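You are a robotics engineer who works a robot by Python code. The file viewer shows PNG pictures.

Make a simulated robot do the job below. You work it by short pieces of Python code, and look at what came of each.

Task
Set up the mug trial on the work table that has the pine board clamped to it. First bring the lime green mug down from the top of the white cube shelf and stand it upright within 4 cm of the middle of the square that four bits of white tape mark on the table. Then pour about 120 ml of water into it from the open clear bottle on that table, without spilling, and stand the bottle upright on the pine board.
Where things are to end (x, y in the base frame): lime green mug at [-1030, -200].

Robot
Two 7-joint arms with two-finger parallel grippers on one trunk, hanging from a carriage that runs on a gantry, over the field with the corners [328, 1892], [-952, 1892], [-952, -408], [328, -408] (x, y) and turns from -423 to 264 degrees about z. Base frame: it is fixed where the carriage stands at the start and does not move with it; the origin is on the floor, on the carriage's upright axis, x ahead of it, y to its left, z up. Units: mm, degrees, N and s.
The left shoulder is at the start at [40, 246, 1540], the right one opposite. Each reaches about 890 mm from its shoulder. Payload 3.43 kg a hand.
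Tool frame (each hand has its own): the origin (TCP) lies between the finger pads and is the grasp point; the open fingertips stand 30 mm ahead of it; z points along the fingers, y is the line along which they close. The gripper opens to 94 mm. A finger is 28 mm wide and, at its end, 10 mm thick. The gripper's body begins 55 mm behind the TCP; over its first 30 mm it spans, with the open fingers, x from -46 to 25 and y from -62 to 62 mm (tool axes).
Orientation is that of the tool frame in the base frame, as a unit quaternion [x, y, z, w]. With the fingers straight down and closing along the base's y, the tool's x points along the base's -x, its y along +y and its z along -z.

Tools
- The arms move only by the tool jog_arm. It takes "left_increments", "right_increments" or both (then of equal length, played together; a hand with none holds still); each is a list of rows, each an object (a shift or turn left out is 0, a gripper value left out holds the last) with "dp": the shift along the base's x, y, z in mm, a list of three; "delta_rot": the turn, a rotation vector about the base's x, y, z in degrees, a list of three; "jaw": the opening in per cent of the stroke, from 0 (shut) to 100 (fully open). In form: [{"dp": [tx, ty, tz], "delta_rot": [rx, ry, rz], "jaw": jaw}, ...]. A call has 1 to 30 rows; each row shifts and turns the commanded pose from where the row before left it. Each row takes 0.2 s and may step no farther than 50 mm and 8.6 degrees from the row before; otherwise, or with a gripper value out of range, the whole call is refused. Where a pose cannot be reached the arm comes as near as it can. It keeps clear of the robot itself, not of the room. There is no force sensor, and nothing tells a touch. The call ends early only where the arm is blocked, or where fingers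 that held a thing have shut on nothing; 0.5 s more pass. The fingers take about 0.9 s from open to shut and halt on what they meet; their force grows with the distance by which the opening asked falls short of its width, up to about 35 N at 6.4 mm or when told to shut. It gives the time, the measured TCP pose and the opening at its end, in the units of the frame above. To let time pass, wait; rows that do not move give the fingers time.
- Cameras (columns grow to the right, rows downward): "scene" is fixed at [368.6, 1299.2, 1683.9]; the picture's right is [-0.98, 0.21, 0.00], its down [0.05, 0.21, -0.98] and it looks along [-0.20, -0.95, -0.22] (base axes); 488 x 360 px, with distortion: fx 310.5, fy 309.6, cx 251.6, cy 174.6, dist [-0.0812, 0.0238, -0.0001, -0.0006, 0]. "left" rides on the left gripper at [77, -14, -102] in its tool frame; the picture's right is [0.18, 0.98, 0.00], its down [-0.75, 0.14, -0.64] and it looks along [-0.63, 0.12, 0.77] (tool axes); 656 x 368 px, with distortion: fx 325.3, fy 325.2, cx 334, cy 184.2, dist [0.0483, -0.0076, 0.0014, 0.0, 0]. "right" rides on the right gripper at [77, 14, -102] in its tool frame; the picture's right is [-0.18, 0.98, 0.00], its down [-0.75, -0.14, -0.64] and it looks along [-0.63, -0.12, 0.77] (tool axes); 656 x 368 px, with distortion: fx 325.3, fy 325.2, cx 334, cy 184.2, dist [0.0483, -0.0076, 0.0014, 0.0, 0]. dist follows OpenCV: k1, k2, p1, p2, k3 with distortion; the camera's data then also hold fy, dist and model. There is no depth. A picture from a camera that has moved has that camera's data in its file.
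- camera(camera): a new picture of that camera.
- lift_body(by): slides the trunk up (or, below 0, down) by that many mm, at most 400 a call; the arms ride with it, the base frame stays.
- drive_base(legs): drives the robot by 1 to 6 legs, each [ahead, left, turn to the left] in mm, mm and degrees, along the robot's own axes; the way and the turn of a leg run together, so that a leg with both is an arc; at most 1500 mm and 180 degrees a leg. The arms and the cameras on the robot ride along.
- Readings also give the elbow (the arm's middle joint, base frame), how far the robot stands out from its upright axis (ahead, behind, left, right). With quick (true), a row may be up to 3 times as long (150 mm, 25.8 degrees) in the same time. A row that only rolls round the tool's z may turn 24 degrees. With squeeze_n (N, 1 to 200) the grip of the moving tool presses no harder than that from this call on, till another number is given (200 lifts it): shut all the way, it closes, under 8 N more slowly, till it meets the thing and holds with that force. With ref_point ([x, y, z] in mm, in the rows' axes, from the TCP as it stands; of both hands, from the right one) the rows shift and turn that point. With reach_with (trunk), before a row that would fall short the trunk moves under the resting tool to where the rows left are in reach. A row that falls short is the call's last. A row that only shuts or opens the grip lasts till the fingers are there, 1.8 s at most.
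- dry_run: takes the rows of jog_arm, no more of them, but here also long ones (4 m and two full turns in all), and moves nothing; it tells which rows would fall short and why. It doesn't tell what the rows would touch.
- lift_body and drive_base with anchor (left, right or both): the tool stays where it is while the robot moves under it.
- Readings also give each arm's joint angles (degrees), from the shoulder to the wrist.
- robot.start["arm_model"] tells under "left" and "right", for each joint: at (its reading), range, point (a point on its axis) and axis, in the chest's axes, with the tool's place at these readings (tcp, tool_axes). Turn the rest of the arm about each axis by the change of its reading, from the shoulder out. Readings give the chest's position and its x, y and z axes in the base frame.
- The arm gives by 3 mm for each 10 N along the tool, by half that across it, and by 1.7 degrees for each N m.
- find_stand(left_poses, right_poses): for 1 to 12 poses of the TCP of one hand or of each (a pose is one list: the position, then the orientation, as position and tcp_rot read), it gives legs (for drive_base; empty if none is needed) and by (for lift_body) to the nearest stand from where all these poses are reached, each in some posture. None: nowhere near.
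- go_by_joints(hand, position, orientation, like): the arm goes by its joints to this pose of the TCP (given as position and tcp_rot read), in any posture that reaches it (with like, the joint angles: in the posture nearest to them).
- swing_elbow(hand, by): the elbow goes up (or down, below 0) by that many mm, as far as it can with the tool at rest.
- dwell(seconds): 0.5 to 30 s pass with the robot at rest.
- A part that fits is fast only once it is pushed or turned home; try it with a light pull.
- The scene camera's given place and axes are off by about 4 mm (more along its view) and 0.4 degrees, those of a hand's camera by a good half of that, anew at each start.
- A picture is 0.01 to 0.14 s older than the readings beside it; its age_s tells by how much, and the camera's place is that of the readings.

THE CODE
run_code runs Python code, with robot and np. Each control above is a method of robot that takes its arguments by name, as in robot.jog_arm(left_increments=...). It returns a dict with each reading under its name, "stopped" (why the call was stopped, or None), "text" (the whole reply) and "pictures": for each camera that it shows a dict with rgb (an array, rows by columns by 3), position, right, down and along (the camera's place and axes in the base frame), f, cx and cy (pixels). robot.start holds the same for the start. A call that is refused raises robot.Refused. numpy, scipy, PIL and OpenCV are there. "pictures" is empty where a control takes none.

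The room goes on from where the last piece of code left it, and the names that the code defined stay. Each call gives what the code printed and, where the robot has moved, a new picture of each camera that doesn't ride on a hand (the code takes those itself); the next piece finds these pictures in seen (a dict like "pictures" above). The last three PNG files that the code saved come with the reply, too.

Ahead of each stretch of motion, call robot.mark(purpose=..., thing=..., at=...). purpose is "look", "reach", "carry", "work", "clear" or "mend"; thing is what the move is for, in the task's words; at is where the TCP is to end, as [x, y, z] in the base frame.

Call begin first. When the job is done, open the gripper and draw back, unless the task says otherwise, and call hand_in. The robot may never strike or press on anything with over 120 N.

Request:
begin()

```text
The code runs in /workdir/runs/start0.
time_s: 0.0
left_position: [391.2, -27.4, 1794.2]
left_tcp_rot: [0.001, 1.0, 0.0, 0.001]
left_finger_gap: 94.0
left_joint angles: [158.9, -1.7, -132.9, 57.7, 41.9, 111.5, -94.8]
left_elbow: [182.1, 211.2, 1848.3]
right_position: [266.3, -378.5, 1000.8]
right_tcp_rot: [0.001, 1.0, 0.0, 0.0]
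right_finger_gap: 94.0
right_joint angles: [-4.7, 63.9, -31.5, 109.2, -63.2, -36.2, 106.7]
right_elbow: [53.0, -542.6, 1373.1]
trunk travel left (down, up): [-693.0, 88.0]
robot x, y, heading: [-0.3, 2.0, -0.4]
stands out: [437.0, 94.0, 315.0, 625.0]
chest position: [-0.6, -0.5, 1540.6]
chest axes: [[1.0, 0.0, 0.0], [0.0, 1.0, 0.0], [0.0, 0.0, 1.0]]
at 0 s; pictures: scene
```

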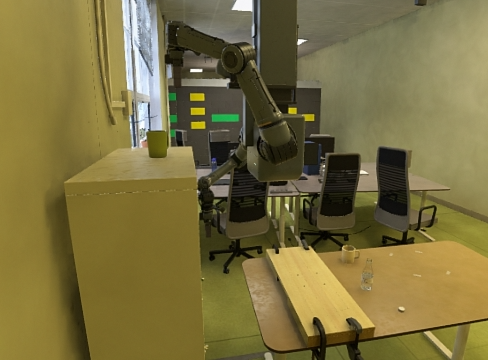

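```python
import cv2, json
from PIL import Image
print(robot.start.keys())
print(robot.start['text'])
print(json.dumps(robot.start['arm_model']))
P={}
for c in ['scene','left','right']:
    r=robot.camera(camera=c)
    p=r['pictures'][c]; P[c]=p
    print(c,{k:v for k,v in p.items() if k!='rgb'})
    im=Image.fromarray(p['rgb']); 
    im=im.resize((im.width*3,im.height*3) if c=='scene' else (im.width*2,im.height*2),Image.LANCZOS)
    im.save(c+'.png')
```

```text
dict_keys(['stopped', 'text', 'time_s', 'left_position', 'left_tcp_rot', 'left_finger_gap', 'left_joint angles', 'left_elbow', 'right_position', 'right_tcp_rot', 'right_finger_gap', 'right_joint angles', 'right_elbow', 'trunk travel left (down, up)', 'robot x, y, heading', 'stands out', 'chest position', 'chest axes', 'pictures', 'arm_model'])
time_s: 0.0
left_position: [391.2, -27.4, 1794.2]
left_tcp_rot: [0.001, 1.0, 0.0, 0.001]
left_finger_gap: 94.0
left_joint angles: [158.9, -1.7, -132.9, 57.7, 41.9, 111.5, -94.8]
left_elbow: [182.1, 211.2, 1848.3]
right_position: [266.3, -378.5, 1000.8]
right_tcp_rot: [0.001, 1.0, 0.0, 0.0]
right_finger_gap: 94.0
right_joint angles: [-4.7, 63.9, -31.5, 109.2, -63.2, -36.2, 106.7]
right_elbow: [53.0, -542.6, 1373.1]
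trunk travel left (down, up): [-693.0, 88.0]
robot x, y, heading: [-0.3, 2.0, -0.4]
stands out: [437.0, 94.0, 315.0, 625.0]
chest position: [-0.6, -0.5, 1540.6]
chest axes: [[1.0, 0.0, 0.0], [0.0, 1.0, 0.0], [0.0, 0.0, 1.0]]
{"left": {"at": [158.91, -1.73, -132.93, 57.68, 41.86, 111.5, -94.76], "range": [[-66.0, 170.0], [-23.0, 147.0], [-147.0, 147.0], [2.0, 144.0], [-84.0, 84.0], [-115.0, 115.0], [-172.0, 172.0]], "point": [[40.0, 173.2, 0.0], [40.0, 246.2, 0.0], [76.6, 243.1, 94.8], [181.5, 213.1, 307.7], [385.0, 44.9, 414.4], [391.1, -27.5, 443.1], [391.1, -27.6, 388.1]], "axis": [[0.0, -1.0, 0.0], [-0.933, 0.0, 0.3598], [-0.3597, 0.0302, -0.9326], [0.6905, 0.6808, -0.2443], [0.0316, -0.3658, -0.9301], [0.9965, 0.0835, 0.001], [-0.0011, 0.0006, 1.0]], "slides": [false, false, false, false, false, false, false], "tcp": [391.3, -27.7, 253.1], "tool_axes": [[-1.0, -0.0005, -0.0011], [-0.0005, 1.0, -0.0006], [0.0011, -0.0006, -1.0]]}, "right": {"at": [-4.74, 63.93, -31.5, 109.17, -63.15, -36.18, 106.7], "range": [[-66.0, 170.0], [-23.0, 147.0], [-147.0, 147.0], [2.0, 144.0], [-84.0, 84.0], [-115.0, 115.0], [-172.0, 172.0]], "point": [[40.0, -173.2, 0.0], [40.0, -246.2, 0.0], [36.3, -337.5, -44.5], [53.1, -543.3, -165.2], [280.5, -422.7, -286.8], [267.2, -378.5, -349.9], [267.2, -378.5, -404.9]], "axis": [[0.0, -1.0, 0.0], [-0.9966, 0.0, 0.0826], [-0.0363, -0.8983, -0.4379], [0.584, -0.3747, 0.7201], [0.232, -0.7731, -0.5903], [0.9578, 0.2874, 0.0], [0.0, -0.0001, -1.0]], "slides": [false, false, false, false, false, false, false], "tcp": [267.2, -378.5, -539.9], "tool_axes": [[-1.0, 0.0, 0.0], [0.0, 1.0, -0.0001], [0.0, -0.0001, -1.0]]}}
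scene {'position': array([ 368.6, 1299.2, 1683.9]), 'right': array([-0.9783,  0.2071,  0.    ]), 'down': array([ 0.0451,  0.2131, -0.976 ]), 'along': array([-0.2021, -0.9548, -0.2179]), 'f': 310.5, 'cx': 251.6, 'cy': 174.6, 'fy': 309.6, 'dist': array([-0.0812,  0.0238, -0.0001, -0.0006,  0.    ]), 'model': 'radial', 'age_s': 0.032}
left {'position': array([ 314.3,  -41.8, 1894.2]), 'right': array([-0.1864,  0.9825, -0.0017]), 'down': array([0.7523, 0.1439, 0.6429]), 'along': array([ 0.6319,  0.1187, -0.7659]), 'f': 325.3, 'cx': 334.0, 'cy': 184.2, 'fy': 325.2, 'dist': array([ 0.0483, -0.0076,  0.0014,  0.    ,  0.    ]), 'model': 'radial', 'age_s': 0.025}
right {'position': array([ 190. , -364.2, 1101.8]), 'right': array([1.840e-01, 9.829e-01, 7.000e-04]), 'down': array([ 0.7531, -0.1415,  0.6425]), 'along': array([ 0.6316, -0.1176, -0.7663]), 'f': 325.3, 'cx': 334.0, 'cy': 184.2, 'fy': 325.2, 'dist': array([ 0.0483, -0.0076,  0.0014,  0.    ,  0.    ]), 'model': 'radial', 'age_s': 0.045}
at 0 s; pictures: scene.png, left.png, right.png
```

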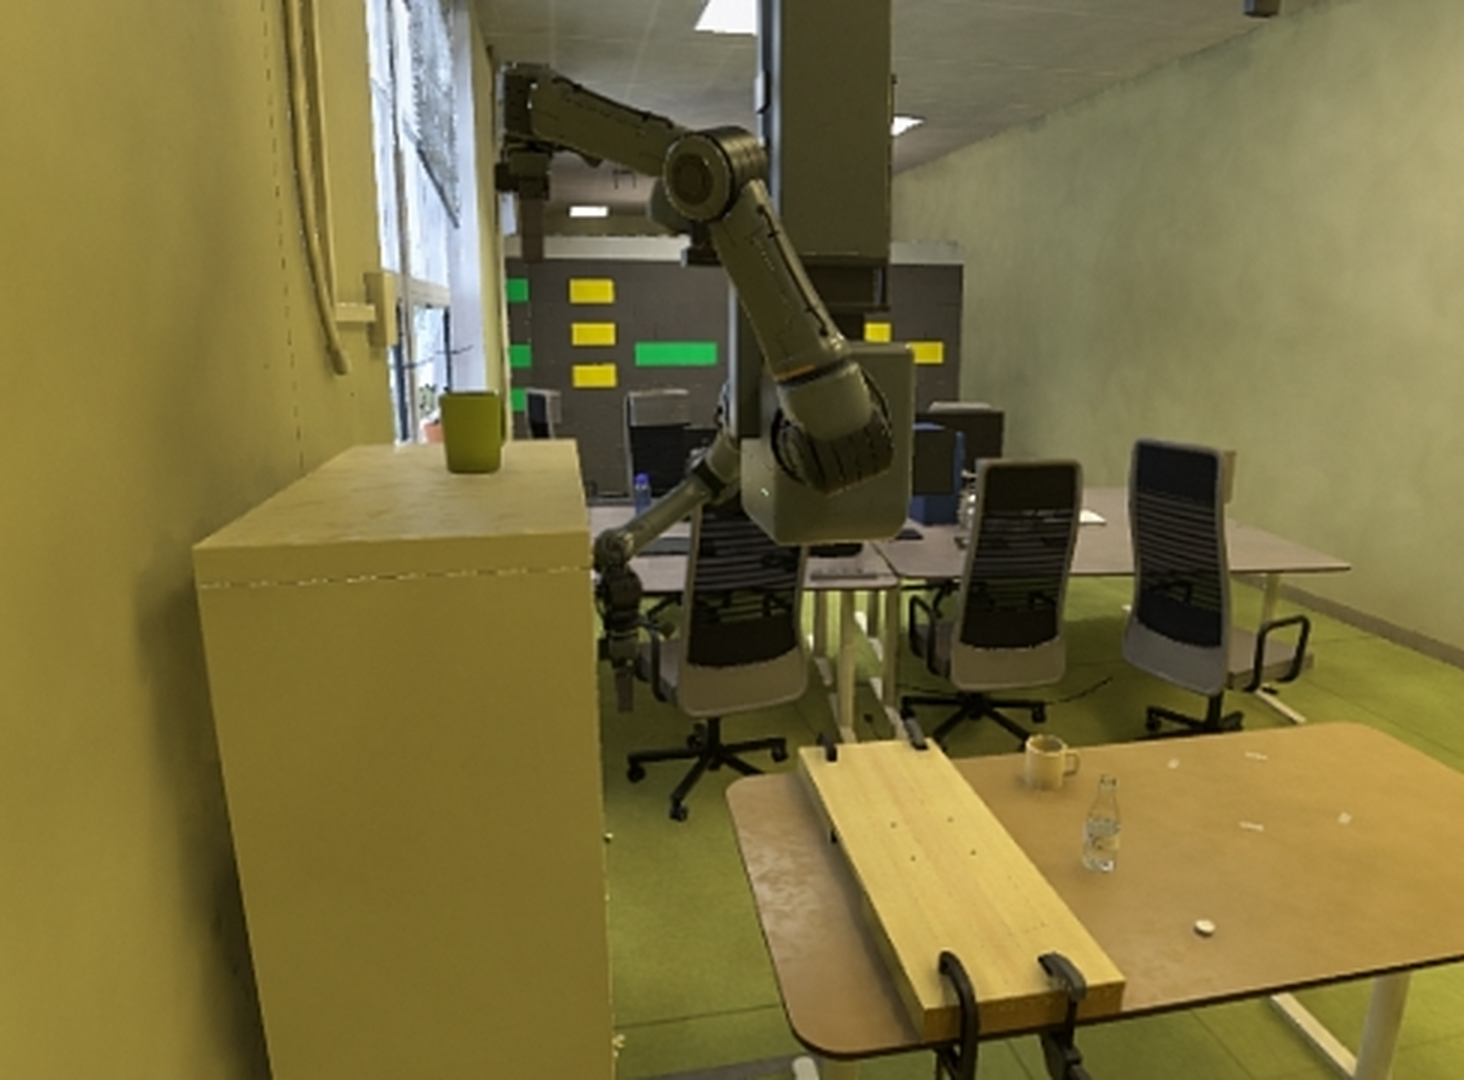

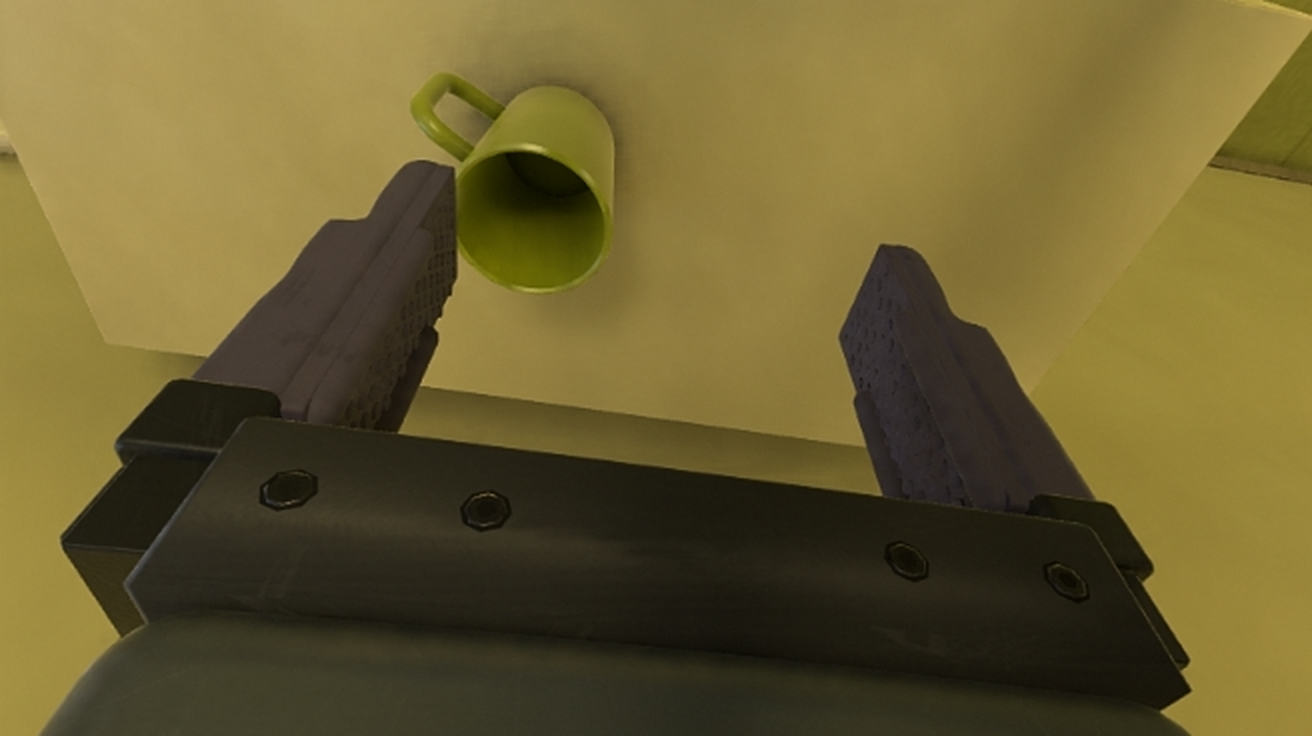

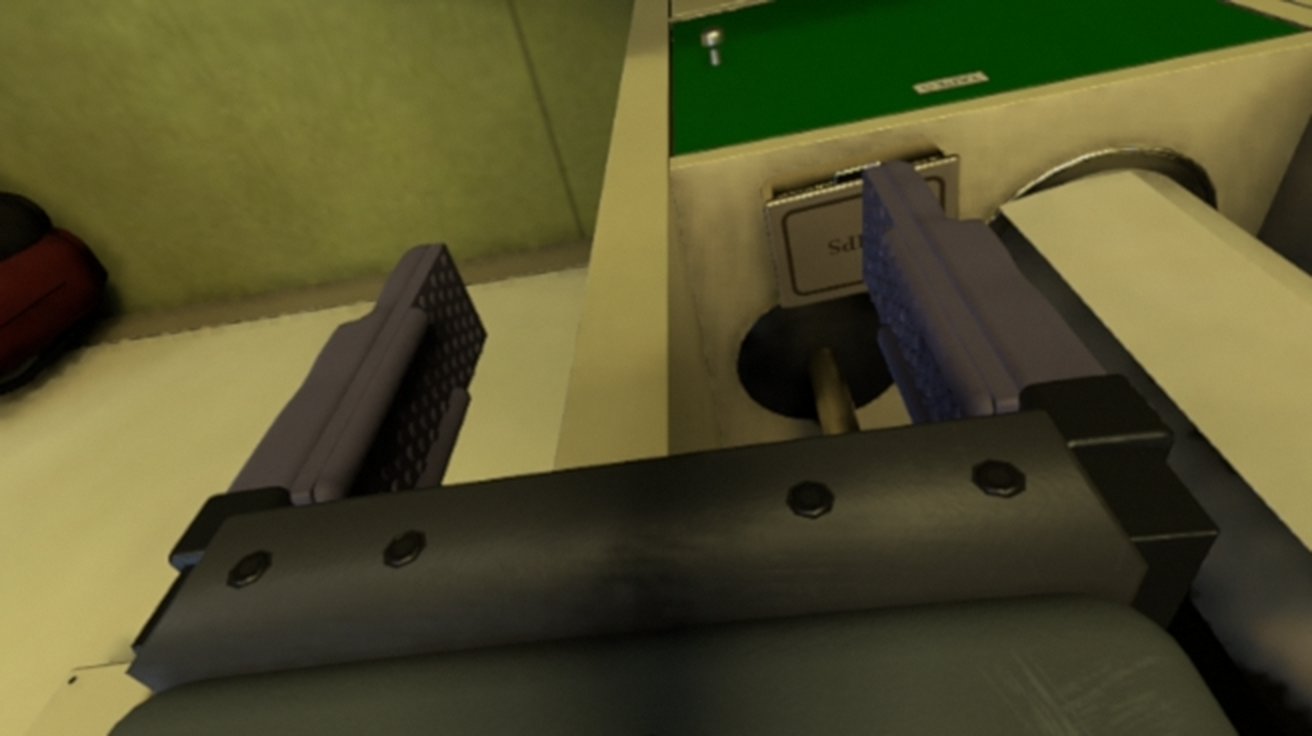

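```python
from scipy.spatial.transform import Rotation as Rot
from scipy.optimize import least_squares
np.set_printoptions(precision=2,suppress=True)
def Kmat(p): return np.array([[p['f'],0,p['cx']],[0,p.get('fy',p['f']),p['cy']],[0,0,1.]])
def ray(p,uv):
    uv=np.array(uv,float).reshape(-1,1,2)
    n=cv2.undistortPoints(uv,Kmat(p),np.array(p['dist'])).reshape(-1,2)
    d=n[:,0:1]*p['right']+n[:,1:2]*p['down']+p['along']
    d/=np.linalg.norm(d,axis=1,keepdims=True)
    return d if len(d)>1 else d[0]
def proj(p,X):
    X=np.array(X,float).reshape(-1,3)-p['position']
    c=np.stack([X@p['right'],X@p['down'],X@p['along']],1)
    uv,_=cv2.projectPoints(c,np.zeros(3),np.zeros(3),Kmat(p),np.array(p['dist']))
    uv=uv.reshape(-1,2)
    return uv if len(uv)>1 else uv[0]
def onz(p,uv,z):
    d=ray(p,uv); d2=d.reshape(-1,3)
    t=(z-p['position'][2])/d2[:,2]
    X=p['position']+t[:,None]*d2
    return X if len(X)>1 else X[0]
def tri(obs):
    A=np.zeros((3,3));b=np.zeros(3)
    for p,uv in obs:
        d=ray(p,uv);M=np.eye(3)-np.outer(d,d);A+=M;b+=M@p['position']
    X=np.linalg.solve(A,b)
    return X,[proj(p,X)-np.array(uv) for p,uv in obs]
def zoom(p,box,s,name,pts=None,grid=10,gain=1.0,lines=None):
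    rgb=p['rgb'] if isinstance(p,dict) else p
    x0,y0,x1,y1=box
    im=cv2.resize(np.clip(rgb[y0:y1,x0:x1].astype(float)*gain,0,255).astype(np.uint8),None,fx=s,fy=s,interpolation=cv2.INTER_CUBIC).copy()
    f=lambda u,v:(int(round((u-x0+.5)*s-.5)),int(round((v-y0+.5)*s-.5)))
    if grid:
        for u in range((x0//grid+1)*grid,x1,grid):
            a=f(u,y0);cv2.line(im,(a[0],0),(a[0],8),(255,255,255),1);cv2.putText(im,str(u),(a[0]-10,20),0,.35,(255,255,255),1)
        for v in range((y0//grid+1)*grid,y1,grid):
            a=f(x0,v);cv2.line(im,(0,a[1]),(8,a[1]),(255,255,255),1);cv2.putText(im,str(v),(10,a[1]+4),0,.35,(255,255,255),1)
    if pts is not None:
        for u,v in np.array(pts).reshape(-1,2): cv2.circle(im,f(u,v),2,(255,0,0),-1)
    if lines is not None:
        for L in lines:
            cv2.polylines(im,[np.array([f(u,v) for u,v in L],np.int32)],False,(255,0,255),1,cv2.LINE_AA)
    Image.fromarray(im).save(name)
def avgpic(c,n=6):
    ps=[robot.camera(camera=c)['pictures'][c] for i in range(n)]
    p=dict(ps[0]); p['rgb']=np.round(np.mean([q['rgb'].astype(float) for q in ps],0)).astype(np.uint8); return p
S0=avgpic('scene'); L0=avgpic('left',2); R0=P['right']
zoom(S0,(130,115,210,185),12,'a.png')
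zoom(L0,(190,20,330,160),7,'b.png')
zoom(S0,(330,235,470,320),10,'c.png')
```

```text
at 0 s; pictures: a.png, b.png, c.png
```

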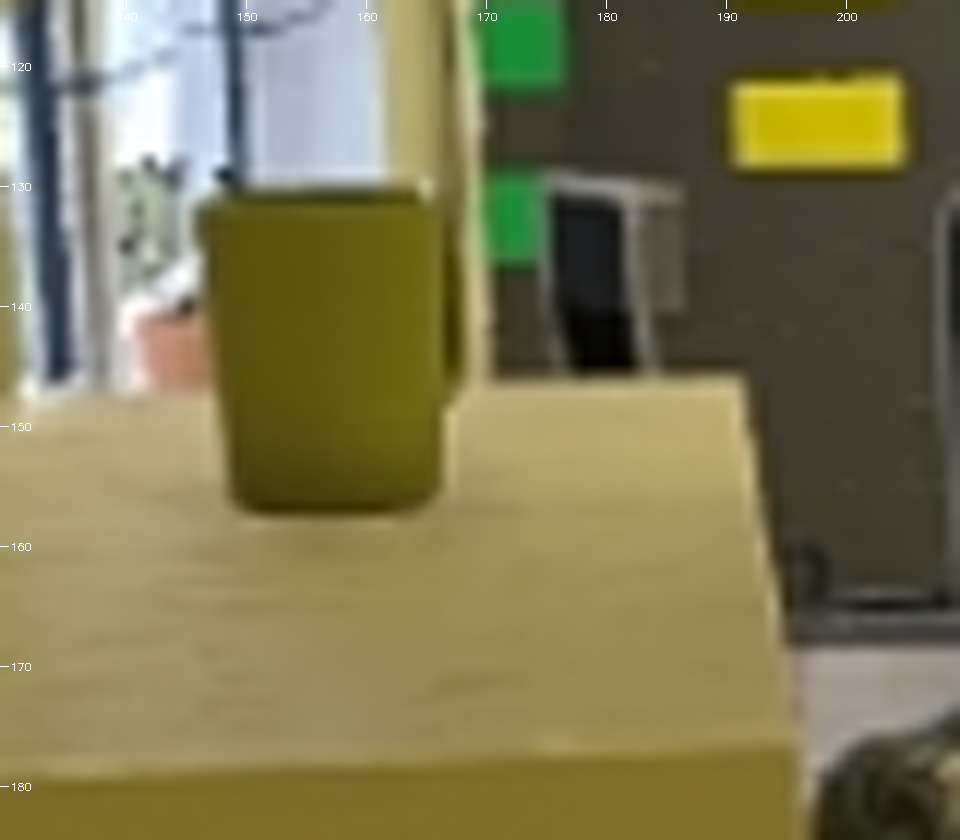

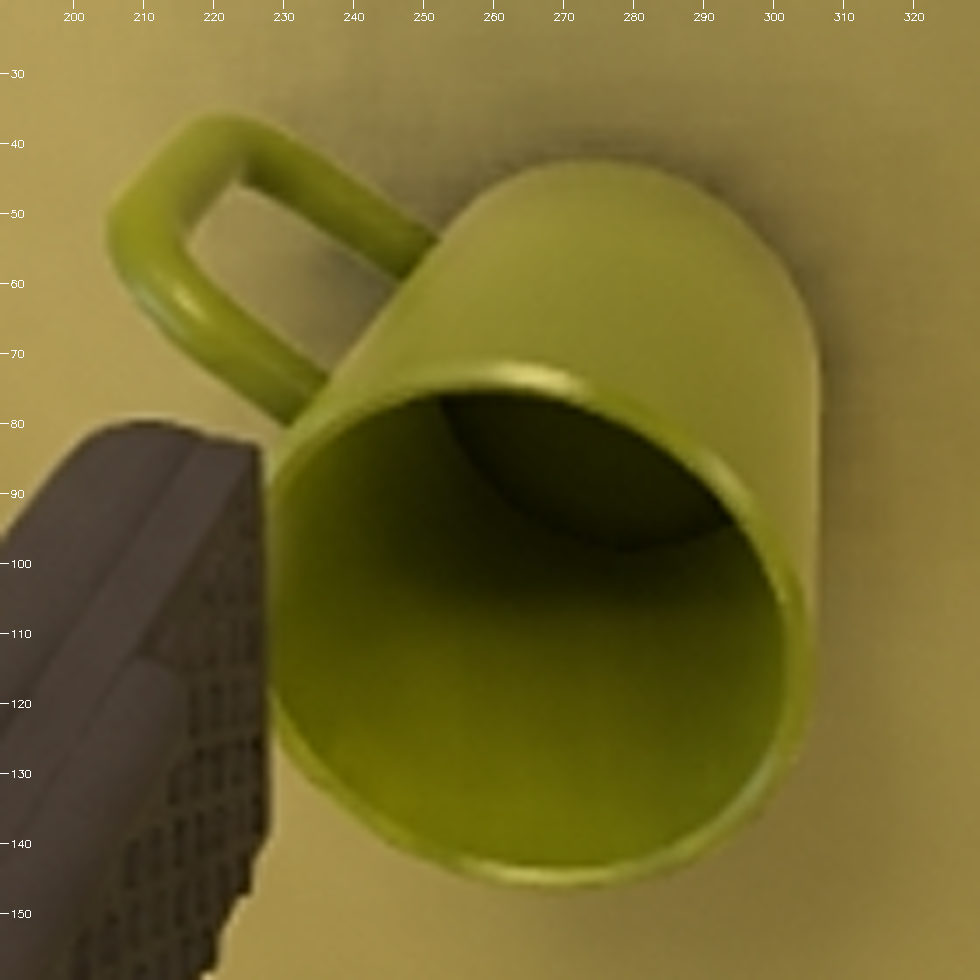

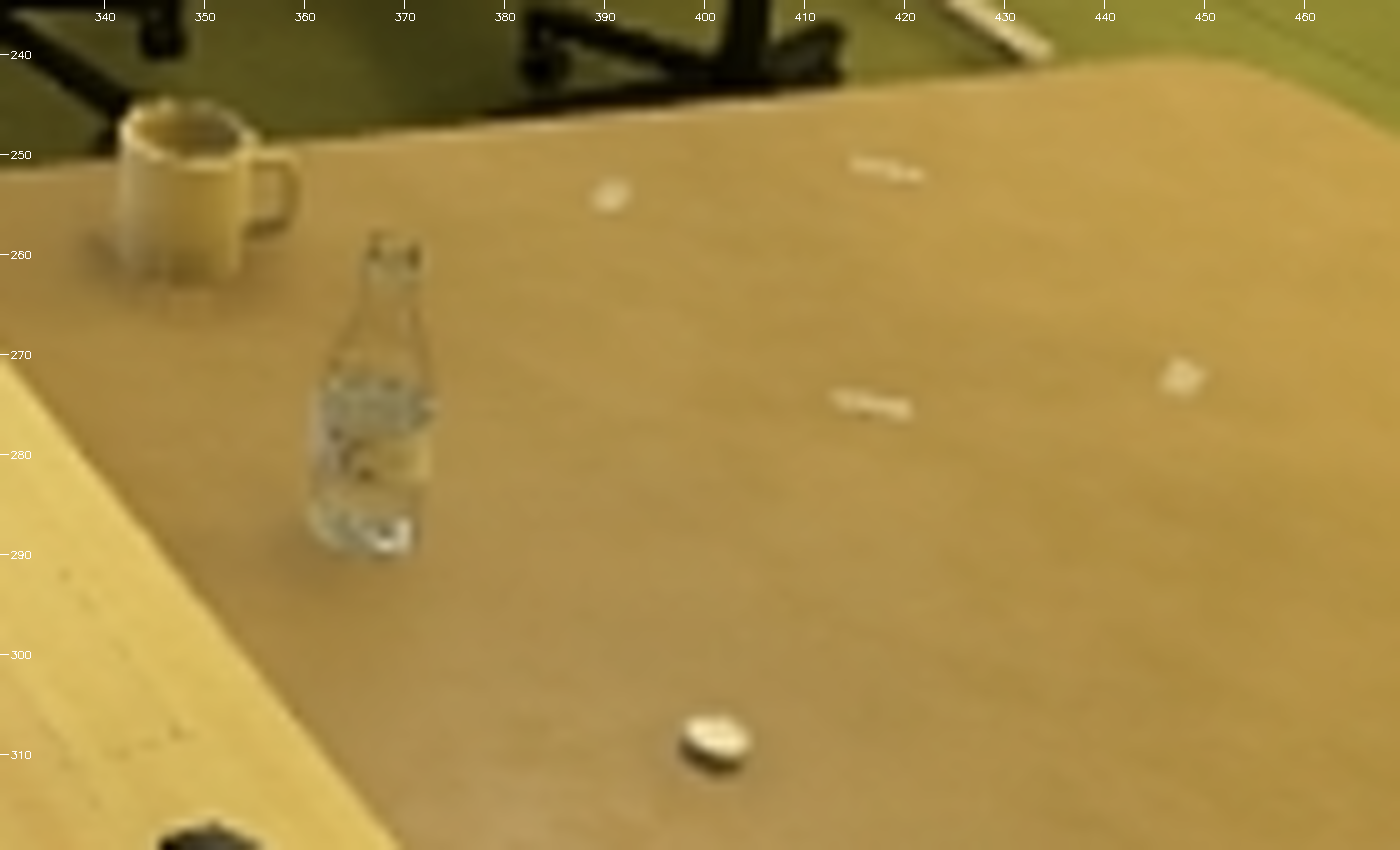

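```python
def circ(c,r,n=60):
    a=np.linspace(0,2*np.pi,n+1); return np.c_[c[0]+r*np.cos(a),c[1]+r*np.sin(a),np.full(n+1,c[2])]
def fitc(X):
    A=np.c_[2*X[:,:2],np.ones(len(X))];b=(X[:,:2]**2).sum(1);s=np.linalg.lstsq(A,b,rcond=None)[0]
    r=np.sqrt(s[2]+s[0]**2+s[1]**2);return s[:2],r,np.std(np.linalg.norm(X[:,:2]-s[:2],axis=1))
def unz(box,s,pts): return (np.array(pts,float)+.5)/s-.5+np.array(box[:2])
rim=unz((190,20),7,[(500,362),(600,380),(700,440),(775,530),(812,650),(790,765),(700,855),(550,888),(400,852),(300,775),(290,435),(390,380)])
for z in [1550,1570,1580,1590,1600]:
    c,r,e=fitc(onz(L0,rim,z)); print(z,c,r,e,proj(S0,[*c,z]), proj(S0,[c[0]+r,c[1],z]),proj(S0,[c[0]-r,c[1],z]))
bot=unz((190,20),7,[(480,195),(540,167),(600,158),(680,175),(750,225),(800,295)])
for z in [1460,1470,1480,1490]:
    c,r,e=fitc(onz(L0,bot,z)); print(z,c,r,e,proj(S0,[c[0],c[1]+r,z]))
tape=[(390.6,254),(418.2,251.4),(447.7,272.2),(416.8,274.9)]
for z in [700,720,740,760]:
    X=onz(S0,tape,z);print(z,X.mean(0),X[:,:2].tolist())
print('shelf',onz(S0,[(191.5,146),(196,176.5),(64.5,182),(118,148.5)],1470))
print(onz(L0,[(52,171),(0,66),(656,10),(515,198),(620,0),(430,222)],1470))
```

```text
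1550 [506.08 -88.2 ] 47.87045292134157 0.4264613414203349 [153.66 137.85] [142.19 138.15] [165.02 137.56]
1570 [494.94 -85.5 ] 45.08890423329197 0.4016814842779632 [155.98 133.2 ] [145.15 133.46] [166.71 132.95]
1580 [489.37 -84.15] 43.69812988926734 0.3892915557067898 [157.15 130.86] [146.64 131.1 ] [167.56 130.63]
1590 [483.79 -82.81] 42.30735554524318 0.3769016271355844 [158.32 128.52] [148.13 128.74] [168.42 128.31]
1600 [478.22 -81.46] 40.91658120121543 0.3645116985644071 [159.49 126.17] [149.63 126.37] [169.28 125.98]
1460 [493.19 -85.26] 38.28714653656409 0.17290386315290077 [157.22 159.87]
1470 [489.07 -84.26] 37.405360573026925 0.16892173825303006 [158.06 157.52]
1480 [484.95 -83.26] 36.52357460950997 0.16493961335310253 [158.91 155.16]
1490 [480.83 -82.26] 35.64178864596677 0.16095748845325264 [159.76 152.8 ]
700 [-1054.5   -223.35   700.  ] [[-956.4769165480201, -371.16062290172977], [-1170.956943035459, -357.45687651188223], [-1149.6646202740412, -71.37652792969993], [-940.8870556900123, -93.39280062272815]]
720 [-1025.57  -192.4    720.  ] [[-929.5417215780429, -337.20675314053983], [-1139.6619548652084, -323.7815664902969], [-1118.8024468768654, -43.516450118342846], [-914.2687600158582, -65.08519211327143]]
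740 [-996.64 -161.45  740.  ] [[-902.606526608066, -303.2528833793501], [-1108.3669666949581, -290.10625646871176], [-1087.9402734796904, -15.656372306985986], [-887.6504643417042, -36.77758360381449]]
760 [-967.71 -130.5   760.  ] [[-875.6713316380891, -269.2990136181604], [-1077.0719785247084, -256.43094644712687], [-1057.078100082515, 12.203705504370646], [-861.0321686675499, -8.469975094357551]]
shelf [[ 341.25 -404.14 1470.  ]
 [ 343.53  352.82 1470.  ]
 [ 726.34  346.24 1470.  ]
 [ 720.42 -392.99 1470.  ]]
[[ 721.3  -424.86 1470.  ]
 [ 551.04 -427.35 1470.  ]
 [ 340.66  335.11 1470.  ]
 [ 635.68  338.6  1470.  ]
 [ 338.33  288.53 1470.  ]
 [ 721.3   217.95 1470.  ]]
at 0 s; pictures: none, as the robot has not moved
```

```python
ZT=717
print('bottle base',onz(S0,[(365.6,287)],ZT))
b=onz(S0,(365.6,287),ZT)
for h in [100,180,190,200,210]: print(h,proj(S0,b+[0,0,h]))
print('other mug',onz(S0,(347.5,260.5),ZT),'cap',onz(S0,(401,309.5),ZT))
print('table',onz(S0,np.array([(728,785),(810,1055),(1460,960),(1360,722)])/3,ZT))
print('board bottom',onz(S0,np.array([(925,1040),(1120,1012),(800,775)])/3,ZT))
for z in [750,765,780]: print('board top',z,onz(S0,np.array([(922,1006),(1124,981),(800,747),(932,738)])/3,z))
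print('chair feet',onz(S0,np.array([(712,775),(975,725),(1210,735)])/3,30))
print('handle',onz(L0,unz((190,20),7,[(150,280),(310,400)]),1560))
AM=robot.start['arm_model']
def FK(h,q,full=False):
    m=AM[h];R=np.eye(3);t=np.zeros(3);pts=[]
    for i in range(7):
        a=np.array(m['axis'][i]);a=a/np.linalg.norm(a);p=np.array(m['point'][i])
        pts.append(R@p+t)
        Ri=Rot.from_rotvec(a*np.radians(q[i]-m['at'][i])).as_matrix()
        t=R@(p-Ri@p)+t;R=R@Ri
    T=R@np.array(m['tcp'])+t;Rt=R@np.array(m['tool_axes']).T
    return (T,Rt,np.array(pts)) if full else (T,Rt)
def IK(h,p,R,q0,w=0.02):
    rg=np.array(AM[h]['range']);q0=np.clip(q0,rg[:,0]+.1,rg[:,1]-.1)
    def f(q):
        T,Rt=FK(h,q);return np.r_[T-p,300*Rot.from_matrix(Rt@R.T).as_rotvec(),w*(q-q0)]
    s=least_squares(f,q0,bounds=(rg[:,0],rg[:,1]),max_nfev=60)
    return s.x,np.linalg.norm(s.fun[:6])
print(FK('left',np.zeros(7),True))
def Rtool(yaw,pitch,roll=0):
    # fingers point along yaw, pitch below the horizon; camera (tool x) up for pitch<90
    y,p=np.radians([yaw,pitch]);z=np.array([np.cos(y)*np.cos(p),np.sin(y)*np.cos(p),-np.sin(p)])
    x=np.array([np.cos(y)*np.sin(p),np.sin(y)*np.sin(p),np.cos(p)])
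    return np.c_[x,np.cross(z,x),z]@Rot.from_euler('z',roll,degrees=True).as_matrix()
r=robot.dry_run(left_increments=[{'dp':[99,-15,-150]},{'dp':[0,0,-80]},{'dp':[0,0,50]},{'dp':[0,220,-200]},{'dp':[0,0,-300]}]);print(r['text'])
zoom(S0,(230,220,488,360),5,'c.png',grid=20)
```

```text
bottle base [-552.55  -31.22  717.  ]
100 [367.38 270.77]
180 [368.82 257.37]
190 [369.   255.67]
200 [369.18 253.97]
210 [369.36 252.26]
other mug [-604.98 -329.87  717.  ] cap [-614.61  187.72  717.  ]
table [[   53.48  -462.7    717.  ]
 [   80.86   300.15   717.  ]
 [ -957.09   359.45   717.  ]
 [-1528.86  -412.15   717.  ]]
board bottom [[ -80.68  308.56  717.  ]
 [-373.57  323.86  717.  ]
 [-106.61 -473.93  717.  ]]
board top 750 [[ -85.3   281.08  750.  ]
 [-389.78  302.3   750.  ]
 [-123.35 -539.77  750.  ]
 [-427.72 -518.64  750.  ]]
board top 765 [[ -78.01  297.44  765.  ]
 [-377.6   318.31  765.  ]
 [-115.45 -510.23  765.  ]
 [-414.93 -489.45  765.  ]]
board top 780 [[ -70.72  313.79  780.  ]
 [-365.42  334.32  780.  ]
 [-107.55 -480.7   780.  ]
 [-402.14 -460.25  780.  ]]
chair feet [[ -126.22 -1801.37    30.  ]
 [-1263.85 -1995.25    30.  ]
 [-2162.42 -1678.97    30.  ]]
handle [[ 452.21 -142.14 1560.  ]
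 [ 465.62 -119.99 1560.  ]]
(array([  39.8 ,  246.21, -890.  ]), array([[-1.,  0., -0.],
       [ 0.,  1.,  0.],
       [ 0.,  0., -1.]]), array([[  40.  ,  173.2 ,    0.  ],
       [  40.  ,  246.2 ,    0.  ],
       [  39.96,  246.17, -101.67],
       [  71.17,  246.16, -338.85],
       [  39.85,  246.22, -621.89],
       [  39.82,  246.16, -700.  ],
       [  39.76,  246.23, -755.  ]]))
left hand would fall short: row 2, 3, 4, 5 (row 2: joint 3, 5 at its end (1 is at the shoulder); short by 72.0 mm and 0.0 degrees; another posture of the arm reaches the last pose; with reach_with the robot looks for a place from which the rows are in reach)
at 0 s; pictures: scene, c.png
```

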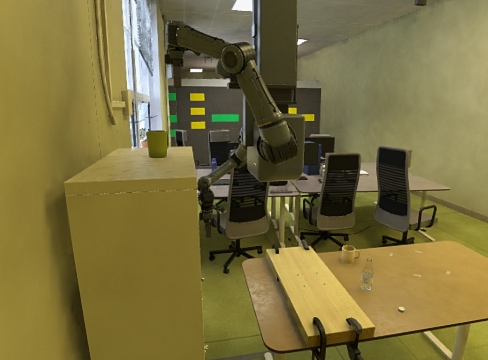

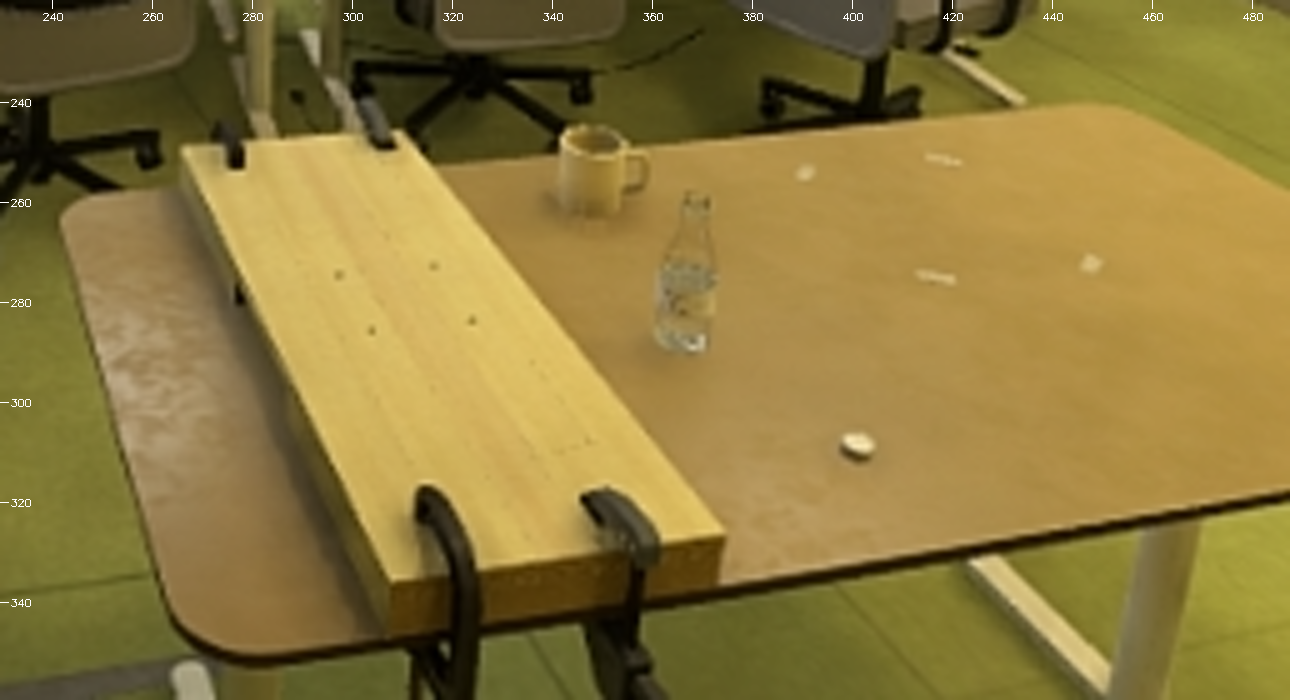

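```python
from scipy.spatial.transform import Slerp
from scipy.interpolate import CubicSpline, PchipInterpolator
ST=robot.start
def pose(h,st=None):
    st=st or ST; return np.array(st[h+'_position'],float),Rot.from_quat(st[h+'_tcp_rot']).as_matrix()
def chest(st=None):
    st=st or ST; return np.array(st['chest position'],float),np.array(st['chest axes'],float).T
def torows(Ps,Rs,jaws=None):
    rows=[]
    for i in range(1,len(Ps)):
        d={'dp':[float(x) for x in Ps[i]-Ps[i-1]],'delta_rot':[float(x) for x in Rot.from_matrix(Rs[i]@Rs[i-1].T).as_rotvec(degrees=True)]}
        if jaws is not None and jaws[i] is not None: d['jaw']=float(jaws[i])
        rows.append(d)
    return rows
def ease(n,a=0.25):
    t=(np.arange(n)+.5)/n; v=np.minimum(1,np.minimum(t,1-t)/a); return np.r_[0,np.cumsum(v)/v.sum()]
def bez(C,s):
    from math import comb
    C=np.array(C,float);n=len(C)-1
    return sum(comb(n,k)*(s**k*(1-s)**(n-k))[:,None]*C[k] for k in range(n+1))
def path(C,R0,R1,n,rspan=(0,1)):
    s=np.clip(ease(n),0,1);Ps=bez(C,s)
    u=np.clip((s-rspan[0])/(rspan[1]-rspan[0]),0,1)
    Rs=Slerp([0,1],Rot.from_matrix([R0,R1]))(u).as_matrix()
    return Ps,Rs
def rowmax(rows): return max(np.linalg.norm(r['dp']) for r in rows),max(np.linalg.norm(r['delta_rot']) for r in rows)
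def simpath(h,Ps,Rs,q,ch,every=3):
    c,A=ch;q=np.array(q,float)
    for i,(p,R) in enumerate(zip(Ps,Rs)):
        q,e=IK(h,A.T@(p-c),A.T@R,q,0.05)
        if i%every==0 or i==len(Ps)-1:
            pts=FK(h,q,True)[2]@A.T+c
            print(i,p.round(),'q',q.round(),'e%.1f'%e,'elb',pts[3].round(),'w5',pts[4].round())
    return q
MUG=np.array([490.5,-84.5]); 
Rg=Rtool(-86,15); G=np.r_[MUG,1535]-5*Rg[:,2]
pre=G-105*Rg[:,2]+[0,0,15]
p0,Rl0=pose('left')
Ps,Rs=path([p0,(p0+pre)/2+[10,50,-20],pre],Rl0,Rg,20)
print(rowmax(torows(Ps,Rs)))
q=simpath('left',Ps,Rs,ST['left_joint angles'],chest())
Ps2,Rs2=path([pre,G],Rg,Rg,6)
qg=simpath('left',Ps2,Rs2,q,chest())
r=robot.dry_run(left_increments=torows(Ps,Rs)+torows(Ps2,Rs2)+[{'dp':[0,0,50]}]);print({k:v for k,v in r.items()})
zoom(S0,(150,10,250,100),10,'a.png',gain=2)
```

```text
(np.float64(18.870421790643977), np.float64(7.641548462956908))
0 [ 391.  -27. 1794.] q [ 159.   -2. -133.   58.   42.  112.  -95.] e0.0 elb [ 181.  213. 1848.] w5 [ 385.   45. 1955.]
3 [ 398.  -19. 1779.] q [ 158.    1. -134.   62.   41.  107.  -92.] e0.0 elb [ 185.  231. 1848.] w5 [ 398.   66. 1941.]
6 [ 416.    2. 1737.] q [ 157.    9. -138.   73.   39.   95.  -85.] e0.0 elb [ 195.  279. 1841.] w5 [ 429.  125. 1893.]
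9 [ 436.   18. 1691.] q [ 154.   18. -142.   84.   36.   79.  -79.] e0.0 elb [ 205.  331. 1826.] w5 [ 450.  187. 1829.]
12 [ 454.   27. 1648.] q [ 151.   26. -145.   94.   33.   63.  -74.] e0.0 elb [ 213.  377. 1802.] w5 [ 456.  235. 1759.]
15 [ 471.   27. 1609.] q [ 147.   33. -147.  104.   31.   45.  -69.] e0.0 elb [ 221.  415. 1773.] w5 [ 447.  265. 1688.]
18 [ 481.   23. 1583.] q [ 143.   37. -147.  110.   30.   31.  -65.] e0.0 elb [ 229.  435. 1750.] w5 [ 435.  273. 1639.]
20 [ 483.   21. 1578.] q [ 142.   37. -147.  112.   30.   28.  -64.] e0.0 elb [ 231.  438. 1746.] w5 [ 433.  273. 1630.]
0 [ 483.   21. 1578.] q [ 142.   37. -147.  112.   30.   28.  -64.] e0.0 elb [ 231.  438. 1746.] w5 [ 433.  273. 1630.]
3 [ 487.  -29. 1557.] q [ 137.   31. -143.  110.   30.   21.  -64.] e0.0 elb [ 262.  402. 1745.] w5 [ 443.  226. 1614.]
6 [ 490.  -80. 1536.] q [ 132.   24. -140.  107.   30.   16.  -64.] e0.0 elb [ 291.  363. 1738.] w5 [ 453.  177. 1596.]
{'stopped': None, 'text': 'every row is in reach', 'every row is in reach': '', 'pictures': {}}
at 0 s; pictures: scene, a.png
```

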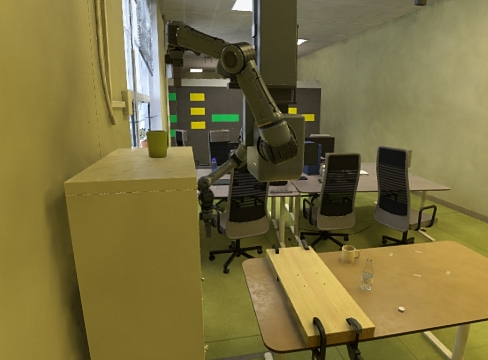

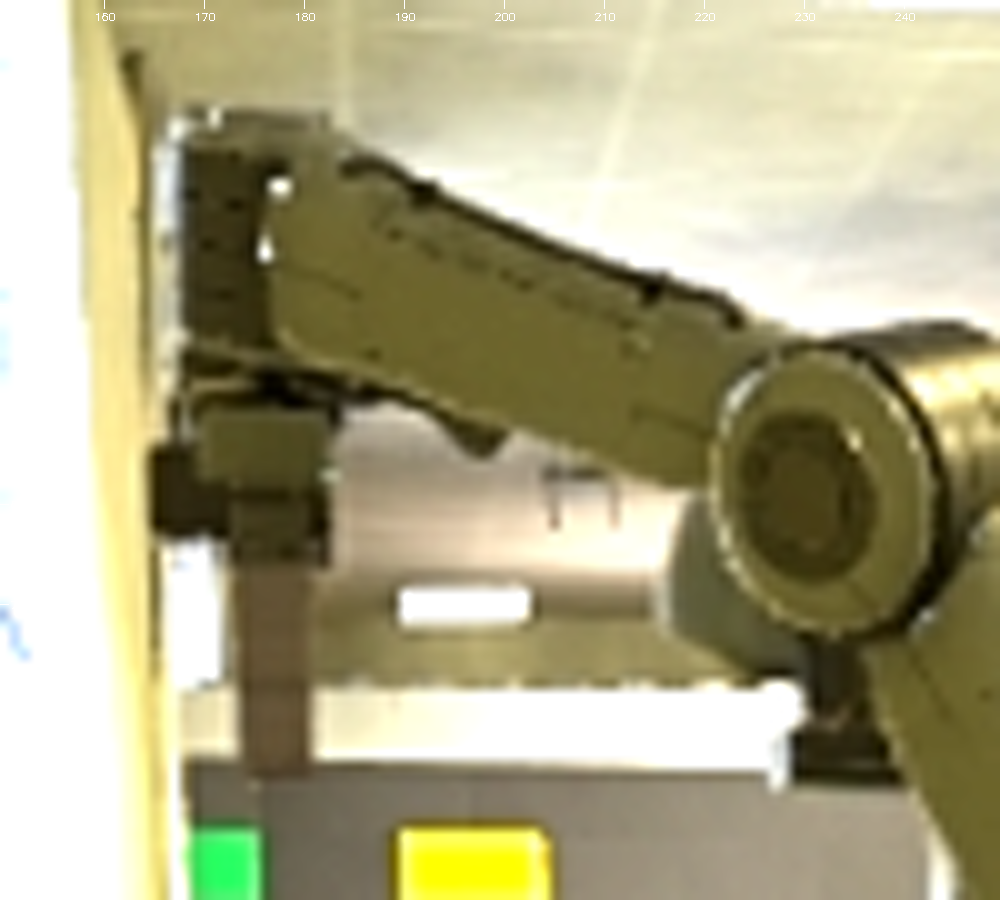

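```python
def Rz(a): return Rot.from_euler('z',a,degrees=True).as_matrix()
def tiltR(yaw,ang): return Rot.from_rotvec(np.radians(ang)*np.array([np.cos(np.radians(yaw)),np.sin(np.radians(yaw)),0])).as_matrix()
def plan_check(stand,hd,yp=-135,yb=-95,ypour=-110,pb=12,verbose=True):
    ch=(np.array(stand,float),Rz(hd)); c0,A0=chest()
    tow=lambda p,R:(ch[1]@(p-c0)+ch[0],ch[1]@R)
    to0=lambda p,R:(ch[1].T@(p-ch[0])+c0,ch[1].T@R)
    W=[tow(G+[0,0,45],Rg)]
    Rp=Rtool(yp,15);pp=np.array([-1030,-200,784.])
    W+=[(pp+[0,0,60],Rp),(pp,Rp),(pp-110*Rp[:,2],Rp)]
    Rb=Rtool(yb,pb);pbt=np.array([-553,-31,782.])
    W+=[(pbt-100*Rb[:,2],Rb),(pbt,Rb)]
    Rq=Rtool(ypour,pb);m=tiltR(ypour,90)@[0,0,1]
    W+=[(np.array([-1030,-200,815.])-130*m,tiltR(ypour,45)@Rq),(np.array([-1030,-200,865.])-125*m,tiltR(ypour,100)@Rq),(np.array([-1030,-200,850.])-200*m,Rq)]
    W+=[(np.array([-290,0,840.]),Rtool(-75,pb))]
    q=qg
    if verbose:
      for a,b in zip(W[:-1],W[1:]):
        Pp,Rr=path([a[0],b[0]],a[1],b[1],8);q=simpath('left',Pp[1:],Rr[1:],q,ch,every=100)
    W0=[(p0,Rl0),(pre,Rg),(G,Rg)]+[to0(*w) for w in W]
    print(robot.dry_run(left_increments=torows([w[0] for w in W0],[w[1] for w in W0]))['text'])
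plan_check([-780,330,1130],-90)
plan_check([-800,300,1200],-90,verbose=False)
plan_check([-750,380,1140],-90,verbose=False)
```

```text
0 [-866. -162. 1157.] q [ 136.   23. -138.  106.   28.   15.  -60.] e0.0 elb [-419.   50. 1342.] w5 [-610. -119. 1216.]
7 [-1030.  -200.   844.] q [  93.  -12. -135.   83.   13.  -46.  -61.] e0.0 elb [-627.  -37. 1126.] w5 [-834.  -72.  934.]
0 [-1030.  -200.   842.] q [  93.  -12. -135.   82.   13.  -46.  -61.] e0.0 elb [-628.  -37. 1125.] w5 [-833.  -72.  931.]
7 [-1030.  -200.   784.] q [  86.  -16. -141.   74.   19.  -45.  -62.] e0.0 elb [-646.  -28. 1083.] w5 [-833.  -71.  873.]
0 [-1027.  -197.   785.] q [  86.  -16. -142.   75.   20.  -45.  -62.] e0.0 elb [-643.  -29. 1085.] w5 [-830.  -69.  874.]
7 [-955. -125.  812.] q [  95.  -10. -147.  101.   35.  -59.  -73.] e0.0 elb [-607.  -42. 1133.] w5 [-756.  -16.  892.]
0 [-938. -117.  812.] q [  93.   -7. -147.  103.   41.  -61.  -80.] e0.0 elb [-591.  -45. 1121.] w5 [-740.   -5.  882.]
7 [-544.   66.  803.] q [  -9.   62.  -89.  140.   84.   -3. -169.] e0.0 elb [-250.  318.  944.] w5 [-521.  328.  855.]
0 [-545.   62.  802.] q [  -8.   62.  -89.  139.   84.   -4. -168.] e0.0 elb [-251.  316.  943.] w5 [-521.  324.  853.]
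7 [-553.  -31.  782.] q [   4.   58.  -82.  130.   74.  -19. -160.] e0.0 elb [-263.  272.  925.] w5 [-522.  230.  814.]
0 [-568.  -40.  783.] q [   5.   55.  -81.  130.   73.  -20. -164.] e0.0 elb [-273.  267.  912.] w5 [-536.  221.  812.]
7 [-908. -244.  815.] q [  62.   -0. -116.   77.   57.  -63. -168.] e0.0 elb [-563.   -2.  959.] w5 [-805.  -32.  811.]
0 [-908. -244.  817.] q [  63.   -1. -117.   76.   57.  -64. -169.] e0.0 elb [-565.   -4.  962.] w5 [-806.  -33.  812.]
7 [-913. -243.  865.] q [  87.  -11. -138.   82.   30.  -87. -172.] e0.0 elb [-618.  -37. 1089.] w5 [-811.  -61.  882.]
0 [-910. -244.  864.] q [  87.  -10. -138.   82.   32.  -87. -170.] e0.0 elb [-613.  -38. 1087.] w5 [-808.  -61.  881.]
7 [-842. -268.  850.] q [  63.   19. -103.   94.   37.  -52. -119.] e0.0 elb [-451.    0.  972.] w5 [-710.  -62.  870.]
0 [-819. -257.  850.] q [  63.   22. -105.   98.   41.  -54. -122.] e0.0 elb [-435.    4.  974.] w5 [-693.  -48.  866.]
7 [-290.    0.  840.] q [  40.   95. -121.  130.   79.  -22. -124.] e0.0 elb [-194.  305. 1122.] w5 [-333.  257.  878.]
left hand would fall short: row 7, 9, 10, 11 (row 7: joint 5, 7 at its end (1 is at the shoulder); short by 181.0 mm and 16.0 degrees; another posture of the arm reaches the last pose; with reach_with the robot looks for a place from which the rows are in reach)
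left hand would fall short: row 9, 10, 11 (row 9: joint 5, 7 at its end (1 is at the shoulder); short by 265.0 mm and 30.0 degrees; another posture of the arm reaches the last pose; with reach_with the robot looks for a place from which the rows are in reach)
every row is in reach
at 0 s; pictures: scene
```

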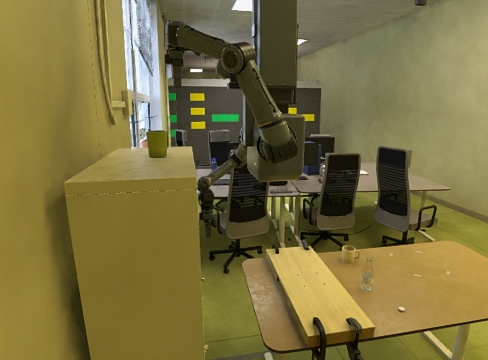

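```python
def show(r):
    global ST
    ST=r
    print('stopped:',r['stopped'],'t',r['time_s'])
    for h in ['left','right']:
        print(h,r[h+'_position'],r[h+'_tcp_rot'],'gap',r[h+'_finger_gap'],'q',r[h+'_joint angles'],'elb',r[h+'_elbow'])
    print('chest',r['chest position'],r['robot x, y, heading'],r['trunk travel left (down, up)'],r['stands out'])
robot.mark(purpose='reach',thing='lime green mug',at=[float(x) for x in G])
r=robot.jog_arm(left_increments=torows(Ps,Rs));show(r);print(r['text'])
L1=avgpic('left',2)
zoom(L1,(0,0,656,368),2,'a.png',grid=50,lines=[proj(L1,circ([*MUG,1578],44)),proj(L1,circ([*MUG,1468],37.5))])
```

```text
stopped: None t 4.3
left [484.1, 21.8, 1577.6] [0.582, -0.542, 0.443, 0.414] gap 94.0 q [129.0, 47.8, -124.1, 112.3, 7.4, 30.1, -73.2] elb [242.6, 481.4, 1682.1]
right [266.4, -378.5, 1000.8] [0.001, 1.0, 0.0, 0.0] gap 94.0 q [-4.7, 64.0, -31.5, 109.2, -63.2, -36.2, 106.8] elb [53.0, -542.6, 1373.1]
chest [-0.6, -0.5, 1540.3] [-0.3, 2.0, -0.4] [-693.0, 88.0] [546.0, 94.0, 561.0, 625.0]
time_s: 4.3
left_position: [484.1, 21.8, 1577.6]
left_tcp_rot: [0.582, -0.542, 0.443, 0.414]
left_finger_gap: 94.0
left_joint angles: [129.0, 47.8, -124.1, 112.3, 7.4, 30.1, -73.2]
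left_elbow: [242.6, 481.4, 1682.1]
right_position: [266.4, -378.5, 1000.8]
right_tcp_rot: [0.001, 1.0, 0.0, 0.0]
right_finger_gap: 94.0
right_joint angles: [-4.7, 64.0, -31.5, 109.2, -63.2, -36.2, 106.8]
right_elbow: [53.0, -542.6, 1373.1]
left joints allow a turn about the tool's z of: [100.0, -260.0]
trunk travel left (down, up): [-693.0, 88.0]
robot x, y, heading: [-0.3, 2.0, -0.4]
stands out: [546.0, 94.0, 561.0, 625.0]
chest position: [-0.6, -0.5, 1540.3]
chest axes: [[1.0, 0.0, 0.0], [0.0, 1.0, 0.0], [0.0, 0.0, 1.0]]
at 4 s; pictures: scene, a.png
```

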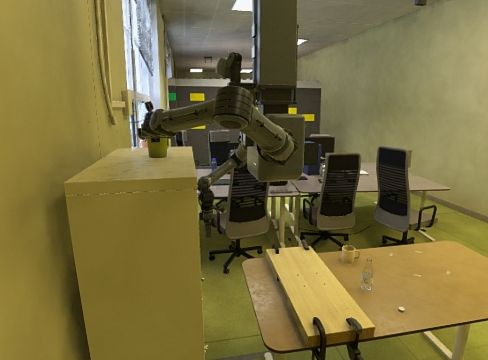

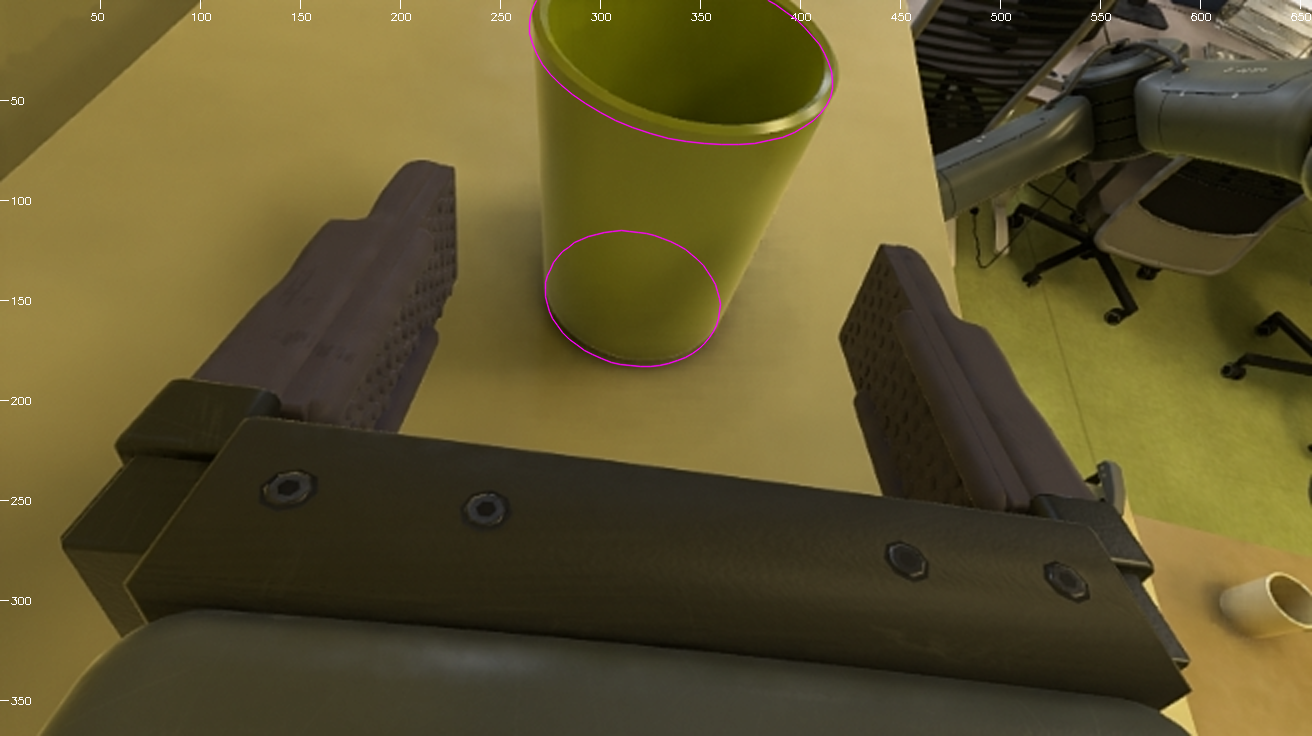

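```python
zoom(L1,(240,0,440,200),5,'a.png',gain=1.3)
pl,Rl=pose('left')
tips=np.array([[x,y,30] for y in(-47,47) for x in (-14,14)],float)
print(proj(L1,tips@Rl.T+pl))
zoom(L1,(170,60,490,220),4,'b.png',pts=proj(L1,tips@Rl.T+pl),gain=1.5,grid=20)
print(Rl.T@(L1['position']-pl),Rl.T@L1['right'],Rl.T@L1['down'],Rl.T@L1['along'])
pl_,Rl_=pose('left',robot.start);print(Rl_.T@(L0['position']-pl_))
```

```text
[[228.13 139.05]
 [226.29  82.54]
 [417.47 167.86]
 [439.01 119.23]]
[  76.69  -13.03 -102.23] [ 0.18  0.98 -0.  ] [-0.75  0.14 -0.64] [-0.63  0.12  0.77]
[  76.67  -14.55 -100.15]
at 4 s; pictures: a.png, b.png
```

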